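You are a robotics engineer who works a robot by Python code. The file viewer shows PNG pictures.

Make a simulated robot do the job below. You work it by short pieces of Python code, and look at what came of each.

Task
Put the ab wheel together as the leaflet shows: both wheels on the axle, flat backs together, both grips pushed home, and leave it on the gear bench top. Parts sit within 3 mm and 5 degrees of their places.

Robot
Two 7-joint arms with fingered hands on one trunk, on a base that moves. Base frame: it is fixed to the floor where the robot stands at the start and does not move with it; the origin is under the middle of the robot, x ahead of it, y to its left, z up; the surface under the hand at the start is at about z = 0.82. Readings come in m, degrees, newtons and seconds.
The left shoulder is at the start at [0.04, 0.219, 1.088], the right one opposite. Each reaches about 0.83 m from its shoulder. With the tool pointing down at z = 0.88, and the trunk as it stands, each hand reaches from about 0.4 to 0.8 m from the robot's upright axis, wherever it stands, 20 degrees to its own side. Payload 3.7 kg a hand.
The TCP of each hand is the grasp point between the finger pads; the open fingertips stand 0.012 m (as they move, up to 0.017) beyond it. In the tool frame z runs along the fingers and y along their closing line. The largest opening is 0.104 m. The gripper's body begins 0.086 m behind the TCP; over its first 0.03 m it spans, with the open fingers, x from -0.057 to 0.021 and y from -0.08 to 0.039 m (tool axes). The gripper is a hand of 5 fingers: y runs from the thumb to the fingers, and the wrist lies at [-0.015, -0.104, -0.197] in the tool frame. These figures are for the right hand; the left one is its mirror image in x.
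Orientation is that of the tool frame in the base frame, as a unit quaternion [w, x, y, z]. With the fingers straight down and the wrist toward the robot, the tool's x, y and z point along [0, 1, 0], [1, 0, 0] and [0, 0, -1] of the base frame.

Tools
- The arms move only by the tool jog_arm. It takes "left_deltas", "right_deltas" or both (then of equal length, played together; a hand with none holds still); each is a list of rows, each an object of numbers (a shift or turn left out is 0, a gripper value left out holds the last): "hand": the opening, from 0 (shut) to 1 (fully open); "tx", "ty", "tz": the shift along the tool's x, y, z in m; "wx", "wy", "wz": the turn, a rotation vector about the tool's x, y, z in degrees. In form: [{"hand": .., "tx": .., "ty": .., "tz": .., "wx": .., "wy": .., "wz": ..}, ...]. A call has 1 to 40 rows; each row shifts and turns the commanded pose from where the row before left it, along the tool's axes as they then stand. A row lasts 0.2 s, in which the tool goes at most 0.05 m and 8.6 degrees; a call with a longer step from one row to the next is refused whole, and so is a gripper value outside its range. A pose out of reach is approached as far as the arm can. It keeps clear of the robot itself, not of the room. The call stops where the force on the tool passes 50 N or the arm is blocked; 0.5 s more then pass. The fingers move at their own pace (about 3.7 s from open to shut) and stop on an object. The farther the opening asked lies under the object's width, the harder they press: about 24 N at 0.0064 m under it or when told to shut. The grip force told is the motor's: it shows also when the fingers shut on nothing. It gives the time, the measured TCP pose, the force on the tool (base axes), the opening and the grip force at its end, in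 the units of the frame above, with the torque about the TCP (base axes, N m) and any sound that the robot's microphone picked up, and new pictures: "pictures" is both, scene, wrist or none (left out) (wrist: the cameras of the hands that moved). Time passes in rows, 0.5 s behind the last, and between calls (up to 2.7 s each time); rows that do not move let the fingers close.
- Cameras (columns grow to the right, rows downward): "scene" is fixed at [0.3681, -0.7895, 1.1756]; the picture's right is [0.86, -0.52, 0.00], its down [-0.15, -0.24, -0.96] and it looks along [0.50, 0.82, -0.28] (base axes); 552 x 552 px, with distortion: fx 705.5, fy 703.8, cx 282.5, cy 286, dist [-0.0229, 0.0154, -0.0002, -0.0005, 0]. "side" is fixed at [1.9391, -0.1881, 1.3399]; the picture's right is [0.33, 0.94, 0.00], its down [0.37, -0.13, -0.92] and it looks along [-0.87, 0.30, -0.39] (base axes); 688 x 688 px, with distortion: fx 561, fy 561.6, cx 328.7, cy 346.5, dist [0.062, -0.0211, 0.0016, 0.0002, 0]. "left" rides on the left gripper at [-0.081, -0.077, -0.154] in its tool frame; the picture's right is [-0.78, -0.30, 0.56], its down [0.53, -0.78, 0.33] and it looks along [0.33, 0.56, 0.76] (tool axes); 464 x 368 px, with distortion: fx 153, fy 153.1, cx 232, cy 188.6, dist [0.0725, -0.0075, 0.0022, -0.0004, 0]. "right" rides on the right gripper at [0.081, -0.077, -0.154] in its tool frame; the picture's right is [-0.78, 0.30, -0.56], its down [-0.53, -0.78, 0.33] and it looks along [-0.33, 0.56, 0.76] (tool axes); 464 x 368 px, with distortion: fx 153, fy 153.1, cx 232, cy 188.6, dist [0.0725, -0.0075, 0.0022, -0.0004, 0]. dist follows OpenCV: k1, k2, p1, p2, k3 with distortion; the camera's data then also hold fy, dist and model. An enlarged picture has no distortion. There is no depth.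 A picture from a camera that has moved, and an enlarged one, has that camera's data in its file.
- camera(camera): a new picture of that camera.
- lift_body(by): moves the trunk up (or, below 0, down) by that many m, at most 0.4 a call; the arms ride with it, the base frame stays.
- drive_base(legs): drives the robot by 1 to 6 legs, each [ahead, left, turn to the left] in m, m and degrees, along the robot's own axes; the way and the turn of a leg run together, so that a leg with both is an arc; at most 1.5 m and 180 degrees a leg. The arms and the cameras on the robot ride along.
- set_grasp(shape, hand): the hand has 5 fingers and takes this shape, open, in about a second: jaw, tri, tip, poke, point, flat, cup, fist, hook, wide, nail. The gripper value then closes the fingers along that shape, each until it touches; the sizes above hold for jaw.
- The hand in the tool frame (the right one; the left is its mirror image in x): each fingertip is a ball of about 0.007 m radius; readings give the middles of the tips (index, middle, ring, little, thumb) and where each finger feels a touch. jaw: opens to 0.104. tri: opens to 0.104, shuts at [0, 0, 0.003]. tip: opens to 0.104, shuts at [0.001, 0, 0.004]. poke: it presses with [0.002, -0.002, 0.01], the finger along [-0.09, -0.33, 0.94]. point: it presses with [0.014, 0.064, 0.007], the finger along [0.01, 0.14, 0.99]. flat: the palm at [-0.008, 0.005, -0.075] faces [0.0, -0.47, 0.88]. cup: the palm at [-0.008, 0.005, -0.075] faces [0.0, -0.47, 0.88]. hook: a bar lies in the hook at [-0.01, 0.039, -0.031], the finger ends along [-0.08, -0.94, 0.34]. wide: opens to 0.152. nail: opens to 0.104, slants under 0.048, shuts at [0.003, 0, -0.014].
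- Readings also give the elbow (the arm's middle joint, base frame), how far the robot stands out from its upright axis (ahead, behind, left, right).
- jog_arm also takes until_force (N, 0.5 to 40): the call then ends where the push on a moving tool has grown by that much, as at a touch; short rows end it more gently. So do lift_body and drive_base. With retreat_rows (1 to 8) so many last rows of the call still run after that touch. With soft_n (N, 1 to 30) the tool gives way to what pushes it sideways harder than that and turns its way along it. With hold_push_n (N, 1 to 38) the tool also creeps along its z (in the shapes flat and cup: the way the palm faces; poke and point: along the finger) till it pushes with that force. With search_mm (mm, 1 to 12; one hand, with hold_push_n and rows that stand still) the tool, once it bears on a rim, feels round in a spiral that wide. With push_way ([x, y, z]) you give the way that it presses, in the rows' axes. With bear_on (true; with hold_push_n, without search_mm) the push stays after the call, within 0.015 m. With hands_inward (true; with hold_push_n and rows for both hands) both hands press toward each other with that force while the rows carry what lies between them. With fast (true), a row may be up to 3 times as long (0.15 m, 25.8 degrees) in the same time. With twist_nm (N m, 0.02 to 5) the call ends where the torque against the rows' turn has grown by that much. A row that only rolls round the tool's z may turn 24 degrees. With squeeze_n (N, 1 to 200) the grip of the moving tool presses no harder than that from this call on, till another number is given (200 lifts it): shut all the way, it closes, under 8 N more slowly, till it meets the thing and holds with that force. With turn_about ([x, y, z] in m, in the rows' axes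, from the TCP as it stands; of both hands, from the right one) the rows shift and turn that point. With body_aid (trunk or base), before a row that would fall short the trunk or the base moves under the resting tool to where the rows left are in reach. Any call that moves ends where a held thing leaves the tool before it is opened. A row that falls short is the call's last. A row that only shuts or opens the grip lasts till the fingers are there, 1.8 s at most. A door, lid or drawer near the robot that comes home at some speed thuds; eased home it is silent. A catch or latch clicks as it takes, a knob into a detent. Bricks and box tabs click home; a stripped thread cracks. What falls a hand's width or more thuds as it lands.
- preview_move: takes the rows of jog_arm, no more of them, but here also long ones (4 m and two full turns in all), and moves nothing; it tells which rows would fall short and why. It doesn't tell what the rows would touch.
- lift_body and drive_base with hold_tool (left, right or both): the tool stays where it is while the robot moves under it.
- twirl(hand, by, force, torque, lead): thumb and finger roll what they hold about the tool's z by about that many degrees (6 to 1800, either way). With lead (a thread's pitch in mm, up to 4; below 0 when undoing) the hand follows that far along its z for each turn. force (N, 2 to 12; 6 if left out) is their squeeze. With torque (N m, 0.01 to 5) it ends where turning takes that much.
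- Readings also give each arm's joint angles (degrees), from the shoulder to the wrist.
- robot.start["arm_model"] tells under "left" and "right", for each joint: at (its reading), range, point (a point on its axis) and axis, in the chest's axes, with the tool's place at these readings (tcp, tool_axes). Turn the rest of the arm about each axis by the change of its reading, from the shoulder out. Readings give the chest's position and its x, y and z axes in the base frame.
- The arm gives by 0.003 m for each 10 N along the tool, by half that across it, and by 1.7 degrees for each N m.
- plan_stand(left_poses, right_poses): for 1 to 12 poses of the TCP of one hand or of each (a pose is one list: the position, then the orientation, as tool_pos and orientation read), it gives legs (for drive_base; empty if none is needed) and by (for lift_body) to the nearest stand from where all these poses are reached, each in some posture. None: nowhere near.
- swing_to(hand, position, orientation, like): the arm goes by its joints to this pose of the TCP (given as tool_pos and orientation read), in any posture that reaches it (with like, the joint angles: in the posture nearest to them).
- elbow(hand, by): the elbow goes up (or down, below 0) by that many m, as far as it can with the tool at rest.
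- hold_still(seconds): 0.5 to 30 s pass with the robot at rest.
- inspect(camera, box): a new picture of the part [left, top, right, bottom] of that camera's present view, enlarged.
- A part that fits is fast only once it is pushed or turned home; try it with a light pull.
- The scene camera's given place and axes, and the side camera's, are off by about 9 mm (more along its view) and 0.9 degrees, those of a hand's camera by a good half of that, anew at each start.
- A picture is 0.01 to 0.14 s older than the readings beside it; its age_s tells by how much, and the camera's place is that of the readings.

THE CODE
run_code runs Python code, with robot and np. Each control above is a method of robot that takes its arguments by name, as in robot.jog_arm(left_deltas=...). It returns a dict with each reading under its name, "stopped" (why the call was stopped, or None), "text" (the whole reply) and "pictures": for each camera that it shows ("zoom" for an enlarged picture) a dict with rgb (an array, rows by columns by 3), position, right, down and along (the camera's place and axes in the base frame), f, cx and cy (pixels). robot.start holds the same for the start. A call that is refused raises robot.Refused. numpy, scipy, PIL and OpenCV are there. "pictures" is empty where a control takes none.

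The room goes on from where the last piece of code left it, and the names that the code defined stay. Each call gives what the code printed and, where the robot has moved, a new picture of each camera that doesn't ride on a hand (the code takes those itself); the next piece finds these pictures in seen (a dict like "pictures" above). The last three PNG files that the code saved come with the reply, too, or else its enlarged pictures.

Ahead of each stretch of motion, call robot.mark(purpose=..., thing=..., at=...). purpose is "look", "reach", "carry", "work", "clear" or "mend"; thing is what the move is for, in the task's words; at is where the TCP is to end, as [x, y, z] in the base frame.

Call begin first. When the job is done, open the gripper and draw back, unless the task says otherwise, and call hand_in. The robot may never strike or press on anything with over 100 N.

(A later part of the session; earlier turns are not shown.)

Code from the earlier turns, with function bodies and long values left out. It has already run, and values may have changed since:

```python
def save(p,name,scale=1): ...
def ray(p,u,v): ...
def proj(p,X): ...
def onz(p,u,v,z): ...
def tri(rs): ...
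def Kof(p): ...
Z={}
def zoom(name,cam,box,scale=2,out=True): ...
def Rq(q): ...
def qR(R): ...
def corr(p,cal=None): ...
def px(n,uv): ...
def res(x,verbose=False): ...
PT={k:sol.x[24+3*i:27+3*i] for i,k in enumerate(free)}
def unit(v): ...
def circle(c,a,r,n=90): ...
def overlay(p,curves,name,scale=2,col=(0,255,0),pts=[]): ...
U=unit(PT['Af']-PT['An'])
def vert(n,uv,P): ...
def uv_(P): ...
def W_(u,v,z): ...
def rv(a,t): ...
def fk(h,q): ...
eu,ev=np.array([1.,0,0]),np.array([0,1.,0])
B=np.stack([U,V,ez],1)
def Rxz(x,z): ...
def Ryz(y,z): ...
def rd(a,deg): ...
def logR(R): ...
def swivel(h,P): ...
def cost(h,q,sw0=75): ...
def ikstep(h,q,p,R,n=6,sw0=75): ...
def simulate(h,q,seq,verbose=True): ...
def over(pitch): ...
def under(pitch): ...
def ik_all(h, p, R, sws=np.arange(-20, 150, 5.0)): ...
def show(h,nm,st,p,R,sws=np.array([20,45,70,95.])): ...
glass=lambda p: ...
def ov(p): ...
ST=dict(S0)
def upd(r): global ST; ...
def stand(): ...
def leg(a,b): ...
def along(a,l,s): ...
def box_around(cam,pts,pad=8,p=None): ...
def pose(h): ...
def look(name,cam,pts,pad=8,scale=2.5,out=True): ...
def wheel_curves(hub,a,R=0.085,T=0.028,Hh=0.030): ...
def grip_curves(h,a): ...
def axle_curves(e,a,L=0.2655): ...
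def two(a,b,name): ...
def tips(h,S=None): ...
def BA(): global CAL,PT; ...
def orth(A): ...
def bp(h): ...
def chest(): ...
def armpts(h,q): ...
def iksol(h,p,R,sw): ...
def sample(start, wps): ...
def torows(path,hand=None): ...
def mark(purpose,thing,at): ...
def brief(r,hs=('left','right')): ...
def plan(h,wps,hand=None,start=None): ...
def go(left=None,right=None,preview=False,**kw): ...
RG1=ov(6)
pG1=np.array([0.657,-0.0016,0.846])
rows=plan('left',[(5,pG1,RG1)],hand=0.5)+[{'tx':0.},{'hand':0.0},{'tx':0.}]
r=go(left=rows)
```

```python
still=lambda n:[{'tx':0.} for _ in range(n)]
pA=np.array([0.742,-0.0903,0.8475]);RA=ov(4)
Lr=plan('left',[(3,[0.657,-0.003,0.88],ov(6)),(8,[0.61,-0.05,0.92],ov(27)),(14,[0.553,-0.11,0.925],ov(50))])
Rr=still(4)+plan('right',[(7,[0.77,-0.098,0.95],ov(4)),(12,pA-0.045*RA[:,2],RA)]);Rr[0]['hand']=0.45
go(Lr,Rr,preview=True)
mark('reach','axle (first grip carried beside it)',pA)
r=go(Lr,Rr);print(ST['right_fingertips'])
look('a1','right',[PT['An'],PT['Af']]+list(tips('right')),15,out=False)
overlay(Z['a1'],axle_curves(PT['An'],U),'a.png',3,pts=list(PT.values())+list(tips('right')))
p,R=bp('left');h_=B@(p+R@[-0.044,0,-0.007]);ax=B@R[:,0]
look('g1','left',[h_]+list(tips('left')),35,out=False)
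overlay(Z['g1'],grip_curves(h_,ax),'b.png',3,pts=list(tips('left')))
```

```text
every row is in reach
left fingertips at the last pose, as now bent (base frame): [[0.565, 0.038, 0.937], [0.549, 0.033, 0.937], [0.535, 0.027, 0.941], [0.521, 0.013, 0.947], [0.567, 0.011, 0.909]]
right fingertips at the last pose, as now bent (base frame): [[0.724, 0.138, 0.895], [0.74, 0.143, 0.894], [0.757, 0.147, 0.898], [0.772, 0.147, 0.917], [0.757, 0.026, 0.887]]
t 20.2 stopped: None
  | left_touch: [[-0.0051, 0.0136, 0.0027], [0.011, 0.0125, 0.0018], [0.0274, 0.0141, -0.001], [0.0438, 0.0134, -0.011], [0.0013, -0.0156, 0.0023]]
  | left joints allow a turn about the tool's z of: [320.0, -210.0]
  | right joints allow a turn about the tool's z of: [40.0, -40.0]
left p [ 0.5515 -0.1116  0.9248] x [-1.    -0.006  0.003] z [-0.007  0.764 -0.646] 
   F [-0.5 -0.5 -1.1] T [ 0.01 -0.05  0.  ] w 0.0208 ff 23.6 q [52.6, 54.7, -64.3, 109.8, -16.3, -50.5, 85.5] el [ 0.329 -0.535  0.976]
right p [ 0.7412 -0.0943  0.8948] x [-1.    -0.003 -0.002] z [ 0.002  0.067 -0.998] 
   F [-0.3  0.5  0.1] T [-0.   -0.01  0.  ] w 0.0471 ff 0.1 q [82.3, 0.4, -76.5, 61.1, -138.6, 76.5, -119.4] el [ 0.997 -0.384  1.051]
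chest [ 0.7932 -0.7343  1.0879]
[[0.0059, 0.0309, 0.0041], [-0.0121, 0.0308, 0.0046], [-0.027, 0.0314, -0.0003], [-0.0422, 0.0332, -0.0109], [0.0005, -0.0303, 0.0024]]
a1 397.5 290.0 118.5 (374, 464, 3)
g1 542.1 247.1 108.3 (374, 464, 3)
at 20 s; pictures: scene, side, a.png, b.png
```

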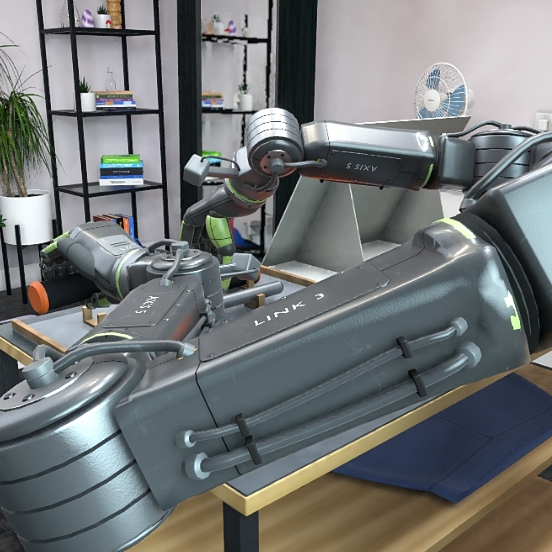

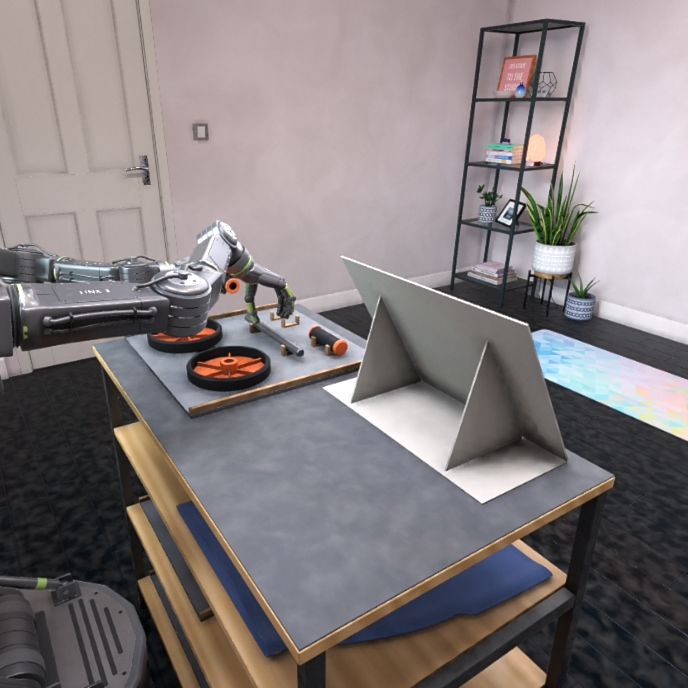

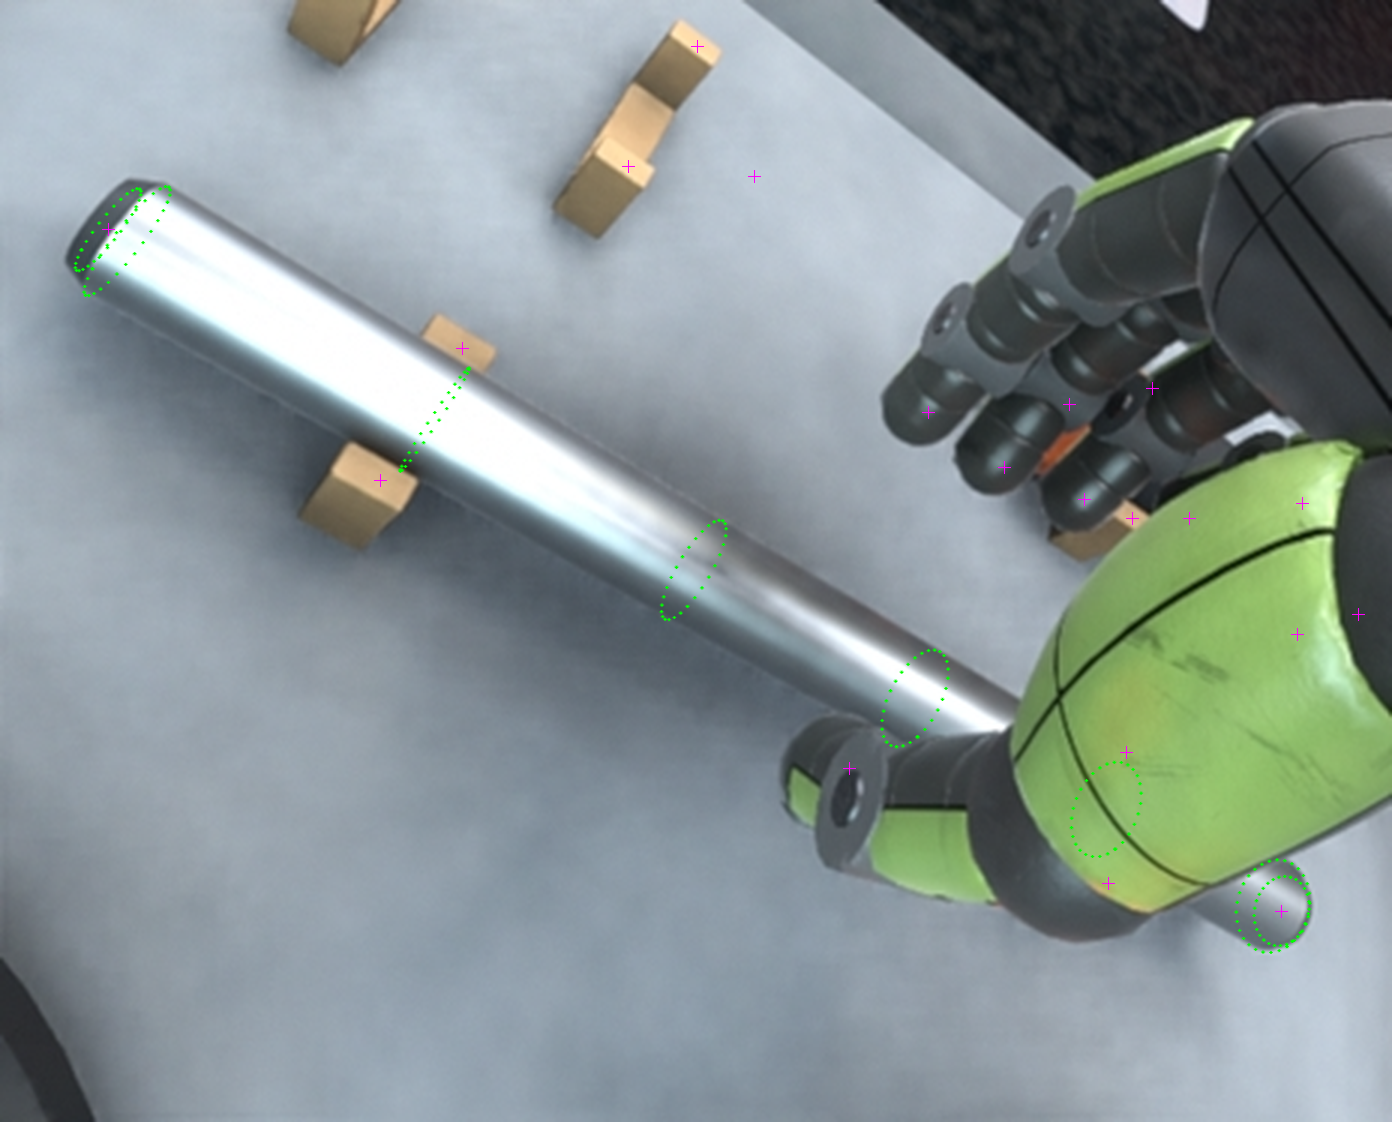

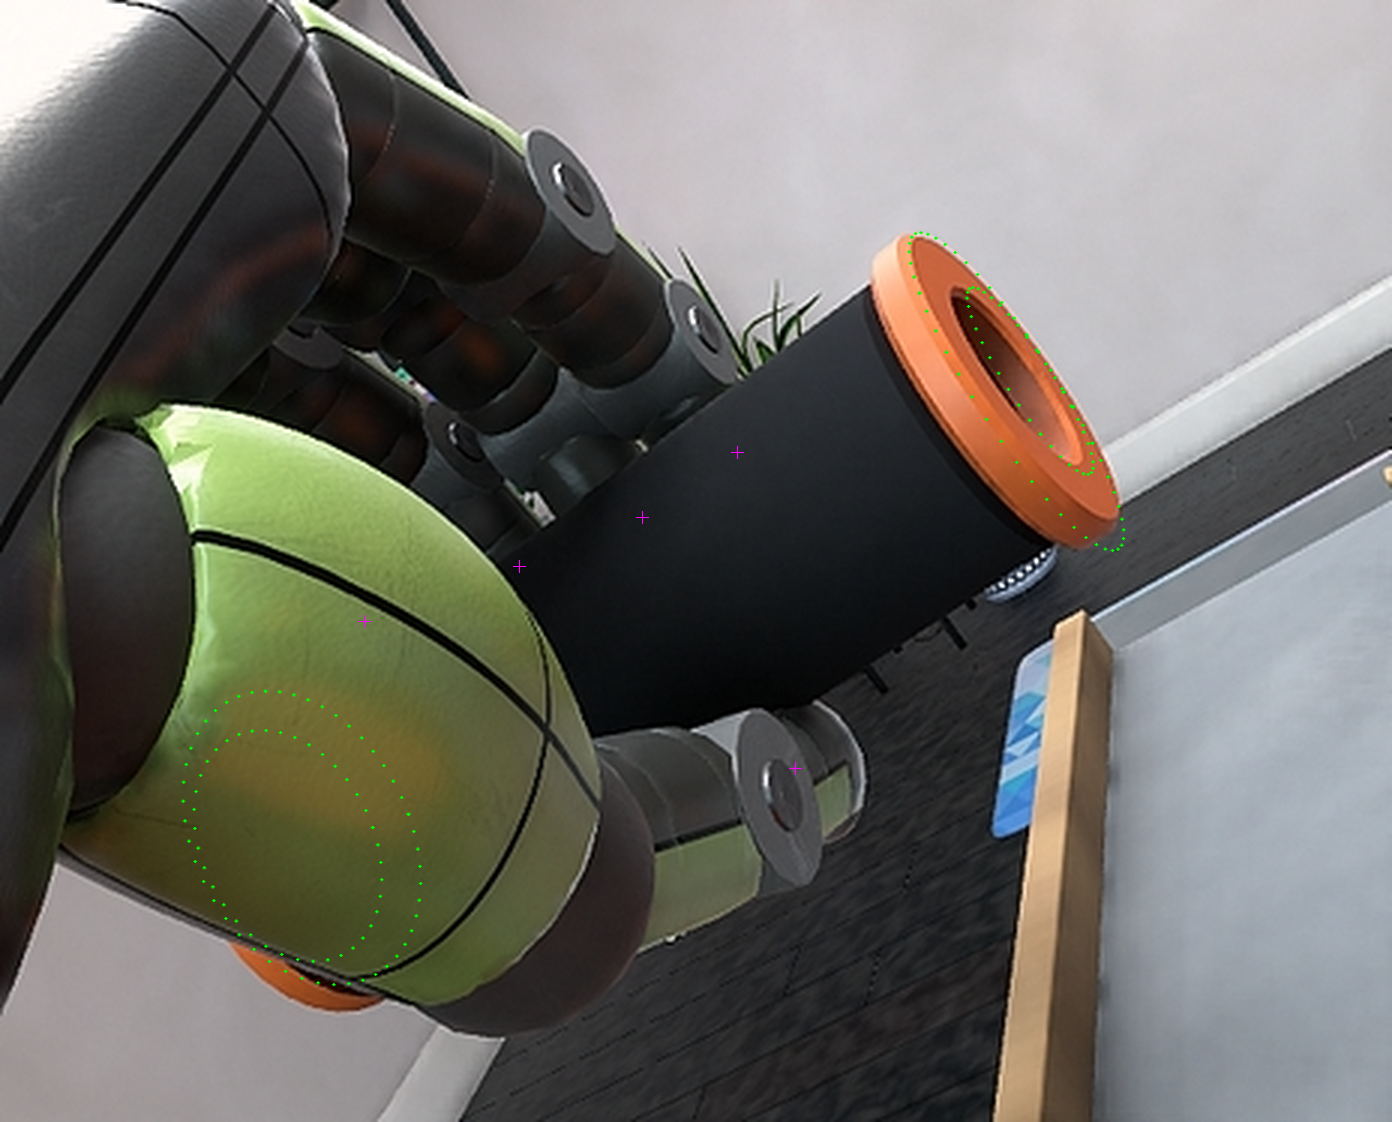

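```python
pA=np.array([0.742,-0.0903,0.8483])
mark('reach','axle',pA)
r=go(right=plan('right',[(5,pA,RA)],hand=0.33)+[{'tx':0.},{'hand':0.0},{'tx':0.}])
assert ST['right_width']>0.008 and r['stopped'] is None
p,R=bp('left');hole=p+R@[-0.043,0,-0.008]
tgt=np.array([0.744,hole[1],hole[2]-0.003])
mark('carry','axle',tgt)
r=go(right=plan('right',[(3,pA+[0,0,0.03],RA),(8,tgt,RA)])+still(2));print(ST['right_fingertips'])
```

```text
t 23.4 stopped: None
  | left_mean force: [-0.02, 0.19, -0.62]
  | left_touch: [[-0.0053, 0.0138, 0.003], [0.011, 0.0135, 0.0019], [0.0279, 0.0139, -0.0013], [0.0433, 0.0122, -0.0111], [0.0004, -0.0147, 0.0022]]
  | right_mean force: [-0.4, 1.52, 0.22]
  | right_touch: [[0.007, 0.0107, -0.0152], [-0.009, 0.003, -0.0053], [-0.0284, 0.0063, -0.0054], [-0.0435, 0.0094, -0.0115], [0.0014, -0.0042, -0.0095]]
  | right joints allow a turn about the tool's z of: [40.0, -40.0]
left p [ 0.5519 -0.1115  0.9249] x [-1.    -0.006  0.003] z [-0.006  0.763 -0.646] 
   F [ 0.   0.  -0.7] T [ 0.01 -0.01  0.01] w 0.0207 ff 23.8 q [52.6, 54.8, -64.3, 110.0, -16.2, -50.7, 85.5] el [ 0.329 -0.535  0.976]
right p [ 0.7437 -0.0895  0.8486] x [-1.    -0.006 -0.003] z [ 0.003  0.073 -0.997] 
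   F [ 0.5  4.1 -0.9] T [-0.01 -0.14  0.41] w 0.0076 ff 24.0 q [78.5, 0.2, -79.3, 59.2, -141.2, 71.6, -117.7] el [ 0.996 -0.383  1.032]
chest [ 0.7943 -0.7343  1.0893]
Traceback (most recent call last):
  File "code28", line 5, in <module>
    assert ST['right_width']>0.008 and r['stopped'] is None
           ^^^^^^^^^^^^^^^^^^^^^^^^^^^^^^^^^^^^^^^^^^^^^^^^
AssertionError
at 23 s; pictures: scene, side
```

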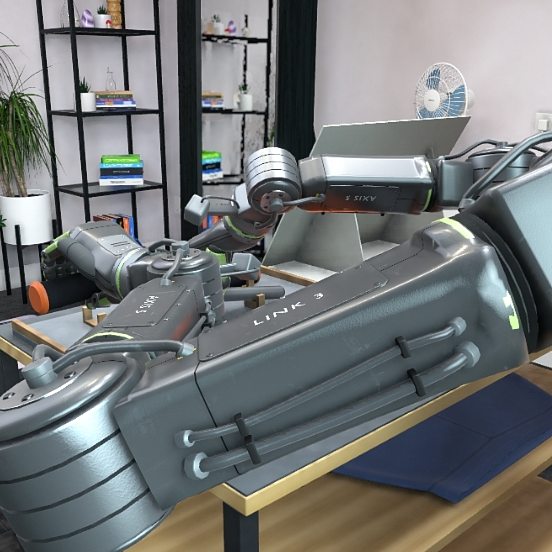

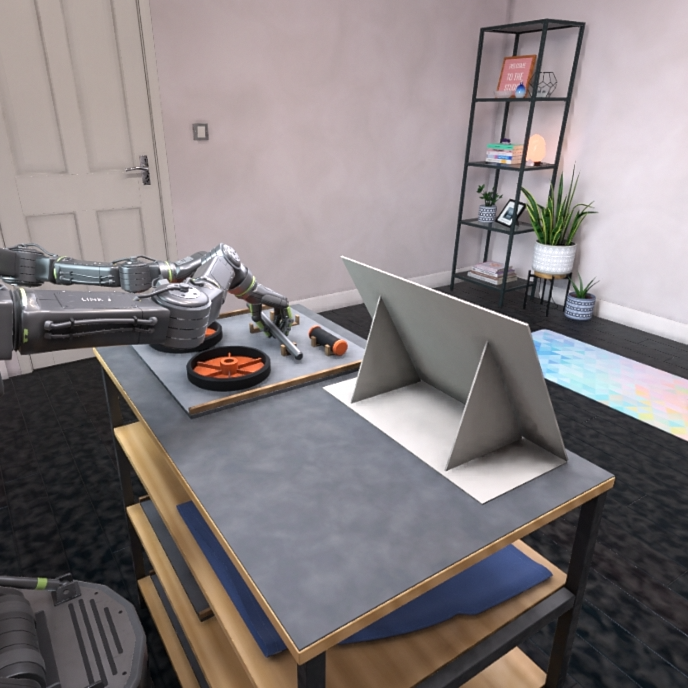

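```python
print(ST['right_fingertips'])
look('a1','right',[PT['An'],PT['Af'],PT['An']+[0,0,0.05]]+list(tips('right')),15,out=False)
overlay(Z['a1'],axle_curves(PT['An'],U),'a.png',3,pts=list(tips('right')))
look('a2','left',[PT['An'],PT['Af'],PT['An']+[0,0,0.05]]+list(tips('right')),15,out=False)
overlay(Z['a2'],axle_curves(PT['An'],U),'b.png',3,pts=list(tips('right')))
look('a3','side',[PT['An'],PT['Af'],PT['An']+[0,0,0.09]]+list(tips('right')),15,out=False)
overlay(Z['a3'],[],'c.png',2,pts=list(tips('right')))
```

```text
[[0.0061, 0.0045, 0.0023], [-0.0101, 0.0032, -0.0004], [-0.028, 0.0077, -0.0011], [-0.044, 0.013, -0.0123], [0.0009, -0.0046, -0.0001]]
a1 312.1 255.2 196.1 (374, 464, 3)
a2 291.0 47.4 266.4 (374, 464, 3)
a3 3866.1 730.7 546.9 (688, 688, 3)
at 23 s; pictures: a.png, b.png, c.png
```

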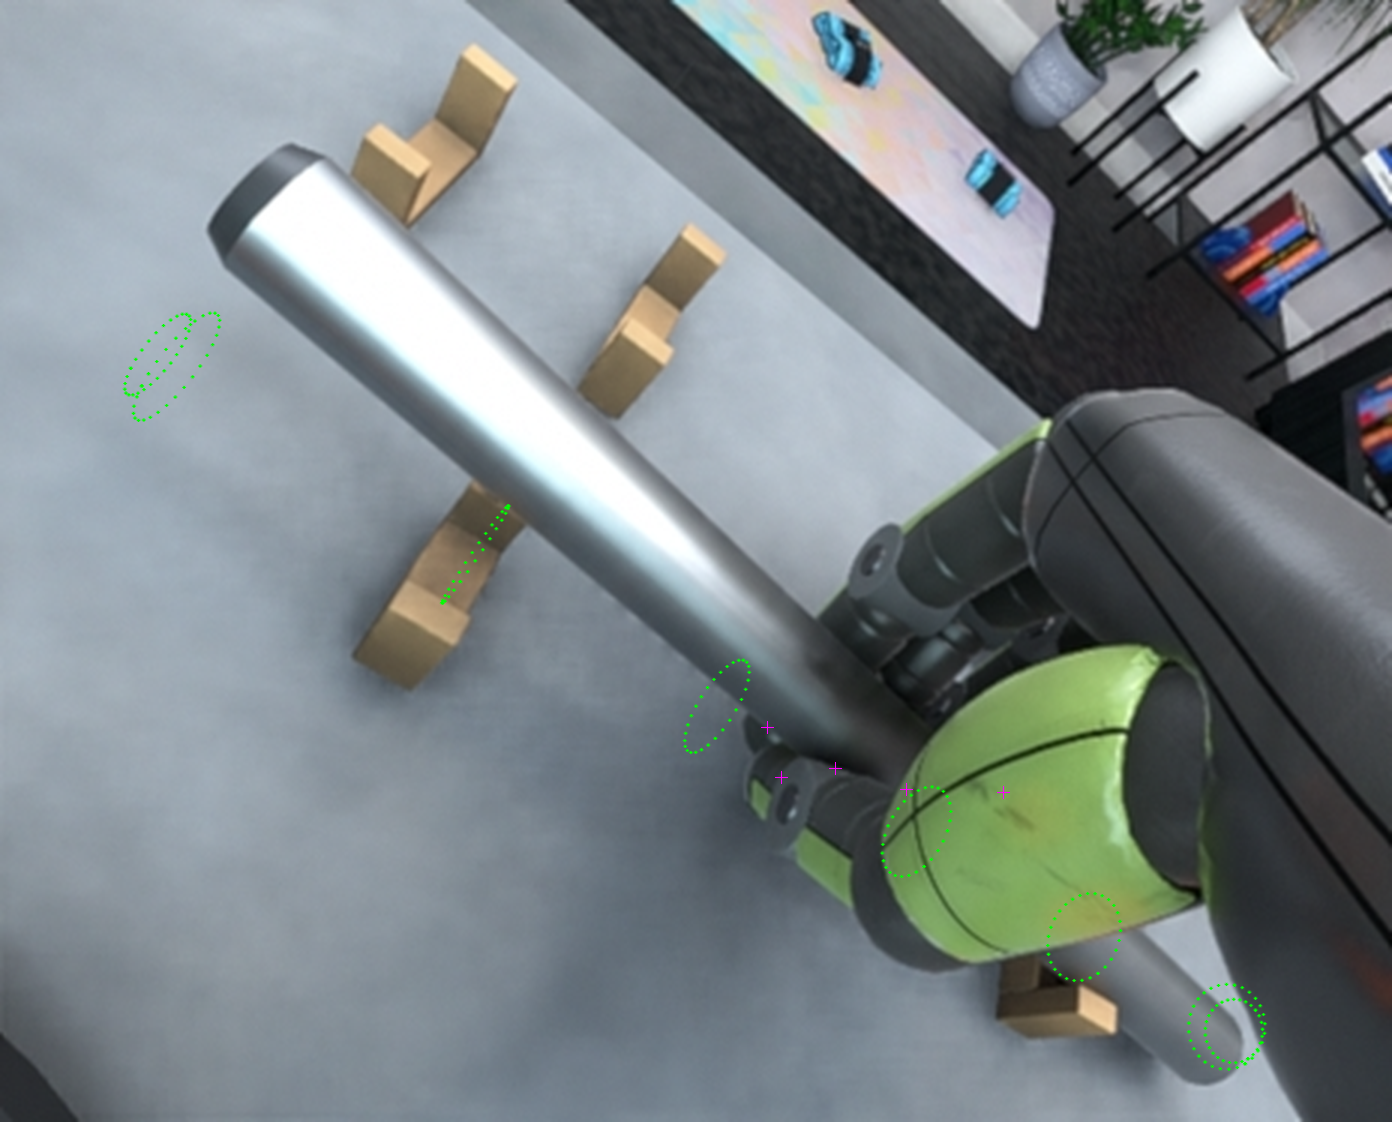

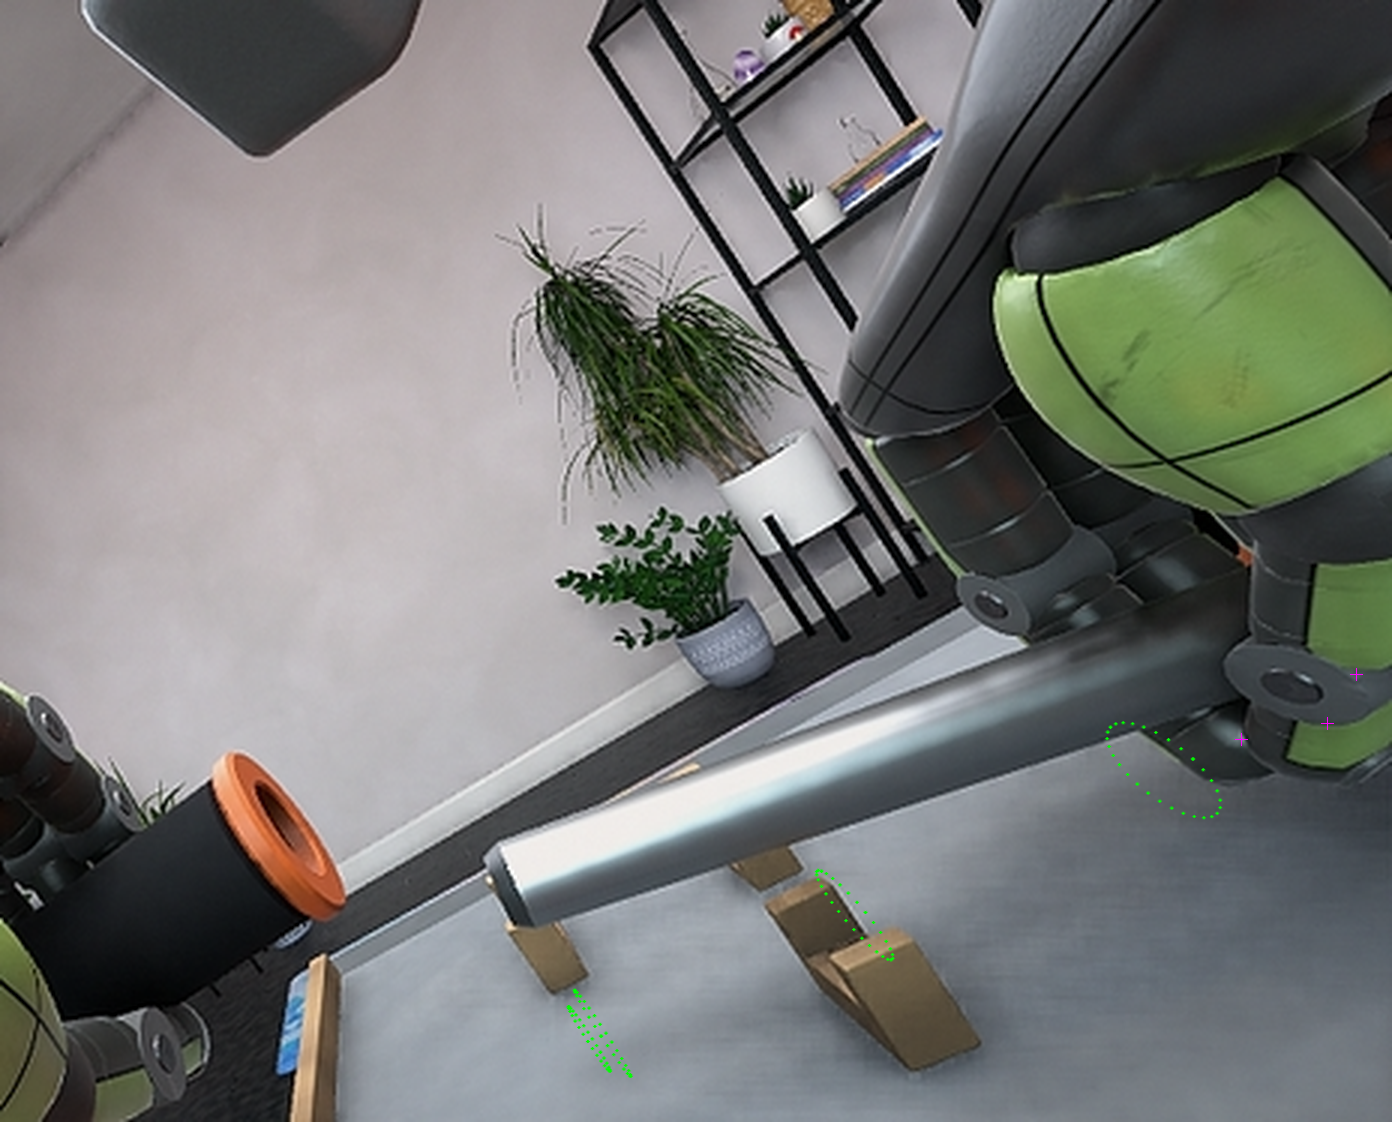

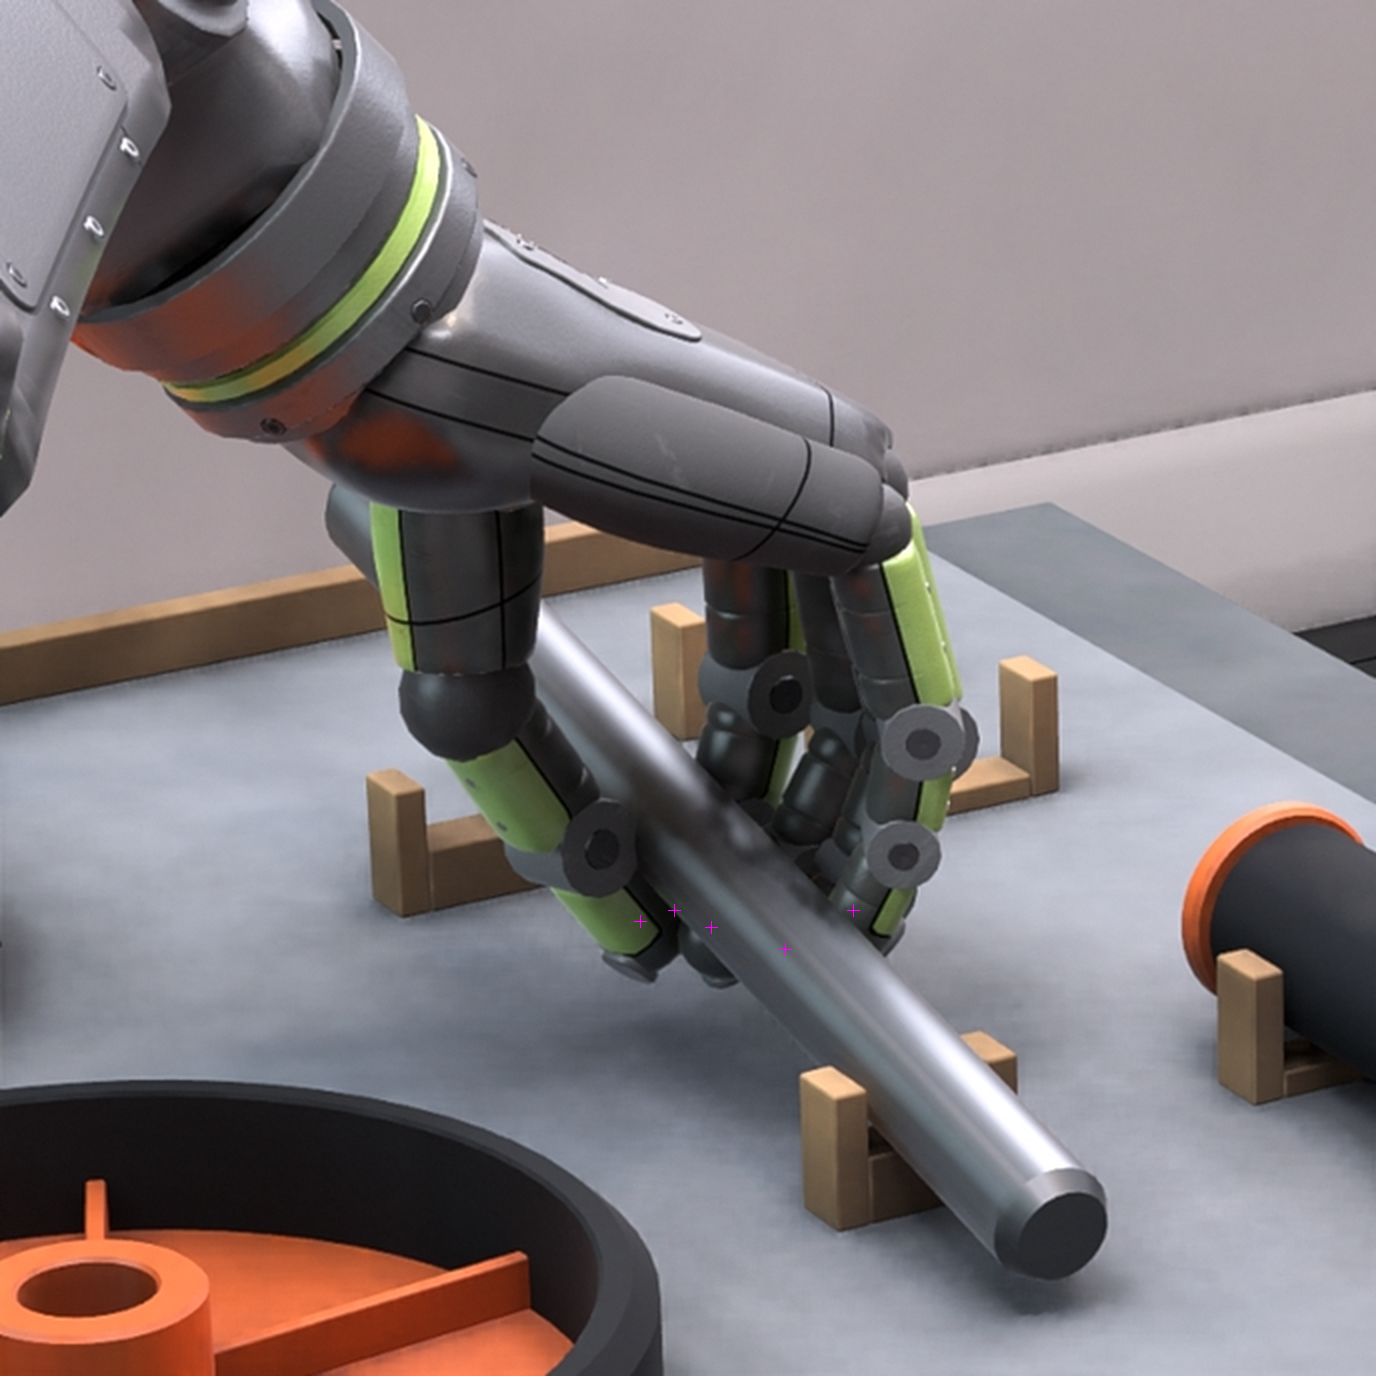

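```python
pA=np.array([0.742,-0.0905,0.8526])
mark('mend','axle',pA)
r=go(right=[{'hand':0.27},{'tx':0.}]+plan('right',[(2,pA,RA)])+[{'tx':0.},{'hand':0.0},{'tx':0.}])
print(ST['right_fingertips'])
look('a1','right',[PT['An'],PT['Af'],PT['An']+[0,0,0.02]]+list(tips('right')),15,out=False)
overlay(Z['a1'],axle_curves(PT['An'],U),'a.png',3,pts=list(tips('right')))
look('a3','side',[PT['An'],PT['Af']]+list(tips('right')),15,out=False)
overlay(Z['a3'],axle_curves(PT['An'],U),'c.png',1.6,pts=list(tips('right')))
```

```text
t 27.4 stopped: None
  | left_mean force: [0.17, 0.03, -0.37]
  | left_touch: [[-0.0058, 0.0142, 0.0022], [0.0094, 0.0131, 0.0017], [0.0282, 0.013, -0.0009], [0.043, 0.011, -0.0106], [0.001, -0.0149, 0.0016]]
  | right_mean force: [-0.23, 0.86, -0.05]
  | right_touch: [[0.0053, 0.0101, 0.0036], [-0.011, 0.01, 0.0022], [-0.0283, 0.0091, -0.0002], -, [0.0001, -0.0094, 0.0005]]
  | right joints allow a turn about the tool's z of: [40.0, -40.0]
left p [ 0.5519 -0.1118  0.9251] x [-1.    -0.006  0.003] z [-0.006  0.764 -0.646] 
   F [-0.2  0.   0.1] T [ 0.    0.02 -0.01] w 0.0211 ff 23.2 q [52.6, 54.7, -64.3, 110.0, -16.2, -50.6, 85.5] el [ 0.329 -0.535  0.976]
right p [ 0.7408 -0.0914  0.8512] x [-1.     0.004  0.004] z [-0.004  0.069 -0.998] 
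   F [-0.3  1.8 -0.2] T [0.01 0.03 0.12] w 0.0131 ff 24.5 q [78.8, 0.0, -79.1, 59.3, -140.9, 72.2, -117.1] el [ 0.996 -0.385  1.032]
chest [ 0.7943 -0.7346  1.0893]
[[0.0053, 0.0137, 0.0038], [-0.0114, 0.0143, 0.0047], [-0.0284, 0.0151, 0.0012], [-0.0428, 0.0114, -0.0114], [0.0002, -0.0138, 0.003]]
a1 352.0 252.8 162.4 (374, 464, 3)
a3 4660.1 801.8 447.7 (688, 688, 3)
at 27 s; pictures: scene, side, a.png, c.png
```

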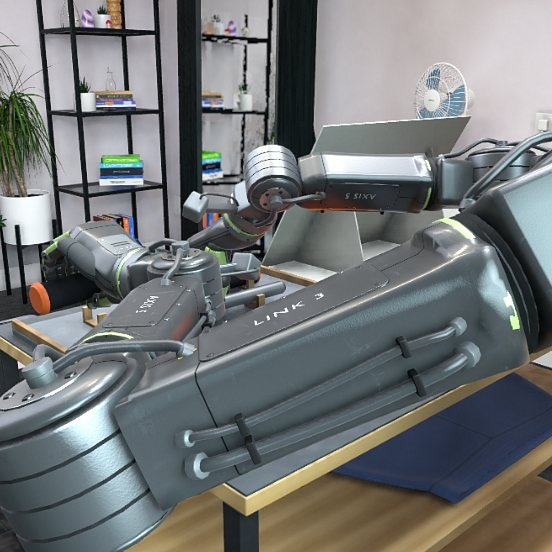

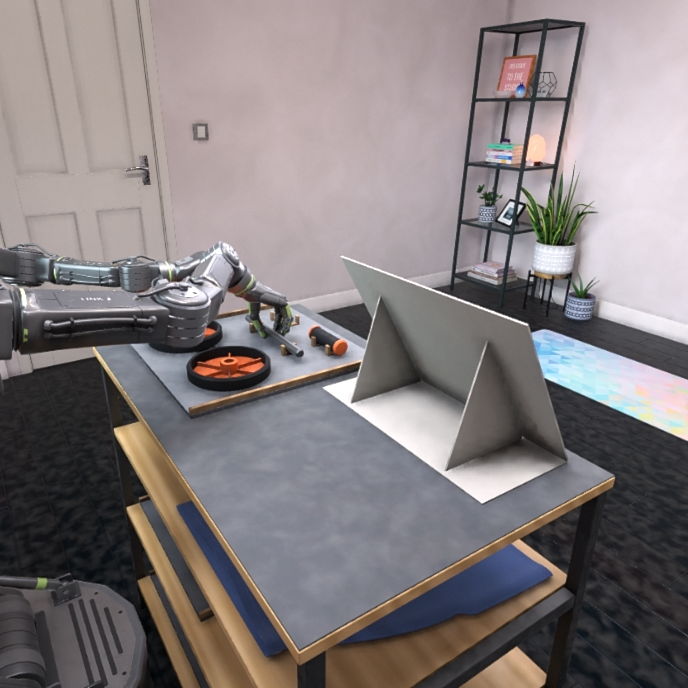

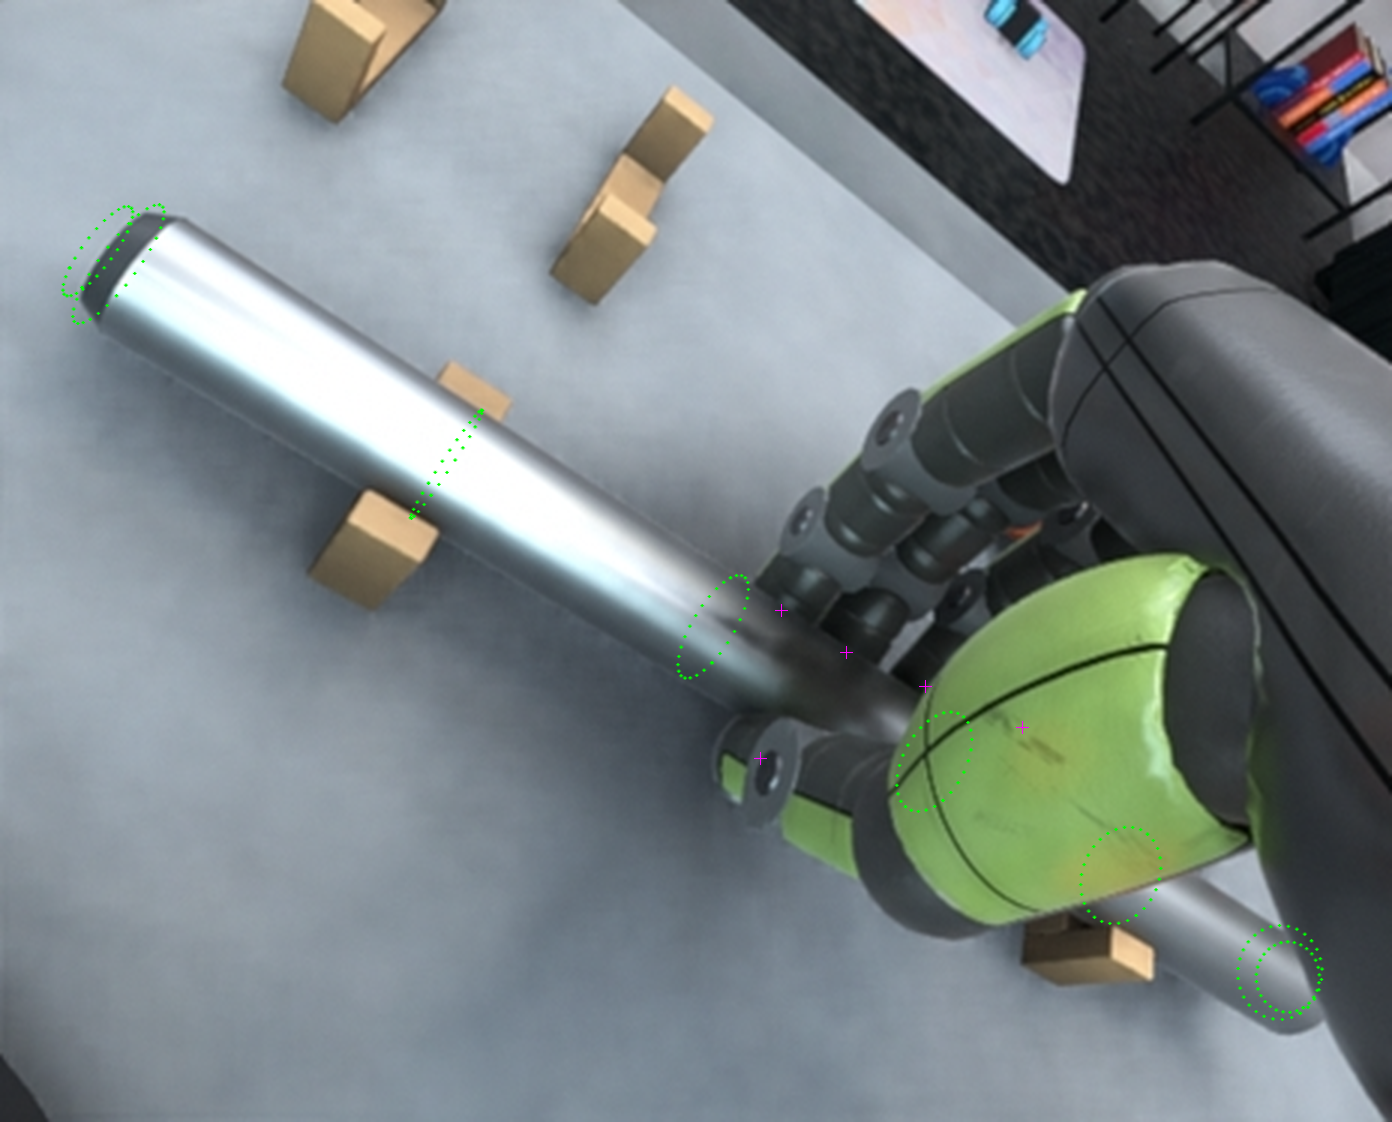

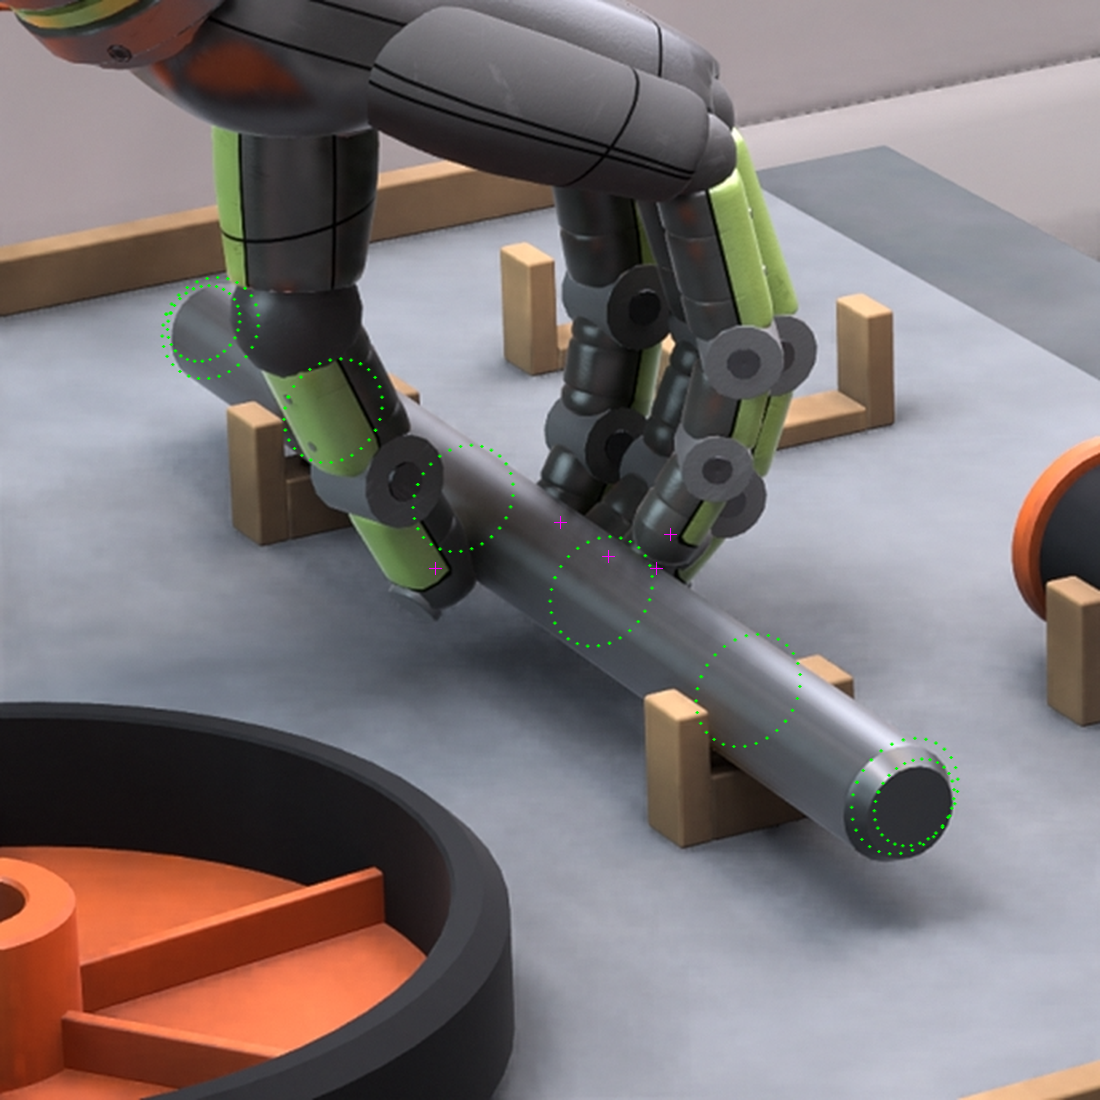

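```python
p,R=bp('left');hole=p+R@[-0.043,0,-0.008]
tgt=np.array([0.733,hole[1],hole[2]])
mark('carry','axle',tgt)
r=go(right=plan('right',[(3,pA+[0,0,0.028],RA),(8,tgt,RA)])+still(2));print(ST['right_fingertips'])
def Bp(x): return np.array(x,float)@B.T
pr,Rr_=bp('right');tip=pr+Rr_@[0.123,0,0]
pts=Bp([hole,hole-0.11*eu,tip,tip+0.265*eu])
cv_=grip_curves(Bp(hole),Bp(R[:,0]))+axle_curves(Bp(tip),-Bp(Rr_[:,0]))
look('a1','right',pts,20,out=False);overlay(Z['a1'],cv_,'a.png',3)
look('a2','left',pts,20,out=False);overlay(Z['a2'],cv_,'b.png',3)
look('a3','side',pts,20,out=False);overlay(Z['a3'],cv_,'c.png',1.6)
```

```text
t 29.7 stopped: None
  | left_mean force: [0.17, 0.15, -0.55]
  | left_touch: [[-0.0056, 0.0143, 0.0032], [0.0106, 0.0124, 0.0021], [0.027, 0.0127, -0.001], [0.0424, 0.0124, -0.0118], [0.0001, -0.0148, 0.0022]]
  | right_mean force: [0.26, -0.27, -1.56]
  | right_touch: [[0.0074, 0.0115, 0.0033], [-0.0097, 0.0092, 0.0028], [-0.0277, 0.0088, 0.0003], -, [0.0019, -0.0089, 0.001]]
  | right joints allow a turn about the tool's z of: [50.0, -40.0]
left p [ 0.552  -0.1118  0.9251] x [-1.    -0.006  0.003] z [-0.006  0.764 -0.646] 
   F [ 1.3 -0.6  0. ] T [ 0.01 -0.04  0.03] w 0.0209 ff 24.1 q [52.6, 54.7, -64.3, 109.9, -16.2, -50.6, 85.5] el [ 0.329 -0.535  0.976]
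right p [ 0.7337 -0.1185  0.931 ] x [-1.     0.008  0.005] z [-0.005  0.068 -0.998] 
   F [ 0.7  0.3 -1.9] T [-0.01  0.01 -0.01] w 0.0133 ff 23.4 q [85.9, 1.4, -76.5, 67.6, -136.0, 82.4, -115.5] el [ 1.006 -0.382  1.07 ]
chest [ 0.7942 -0.7336  1.0886]
[[0.0061, 0.0154, 0.0043], [-0.0114, 0.0143, 0.0047], [-0.0281, 0.0134, 0.0], [-0.0428, 0.0114, -0.0114], [0.0024, -0.0139, 0.0014]]
a1 221.6 312.7 243.7 (374, 464, 3)
a2 313.5 129.4 224.9 (374, 464, 3)
a3 3428.7 820.5 645.7 (688, 688, 3)
at 30 s; pictures: scene, side, a.png, b.png, c.png
```

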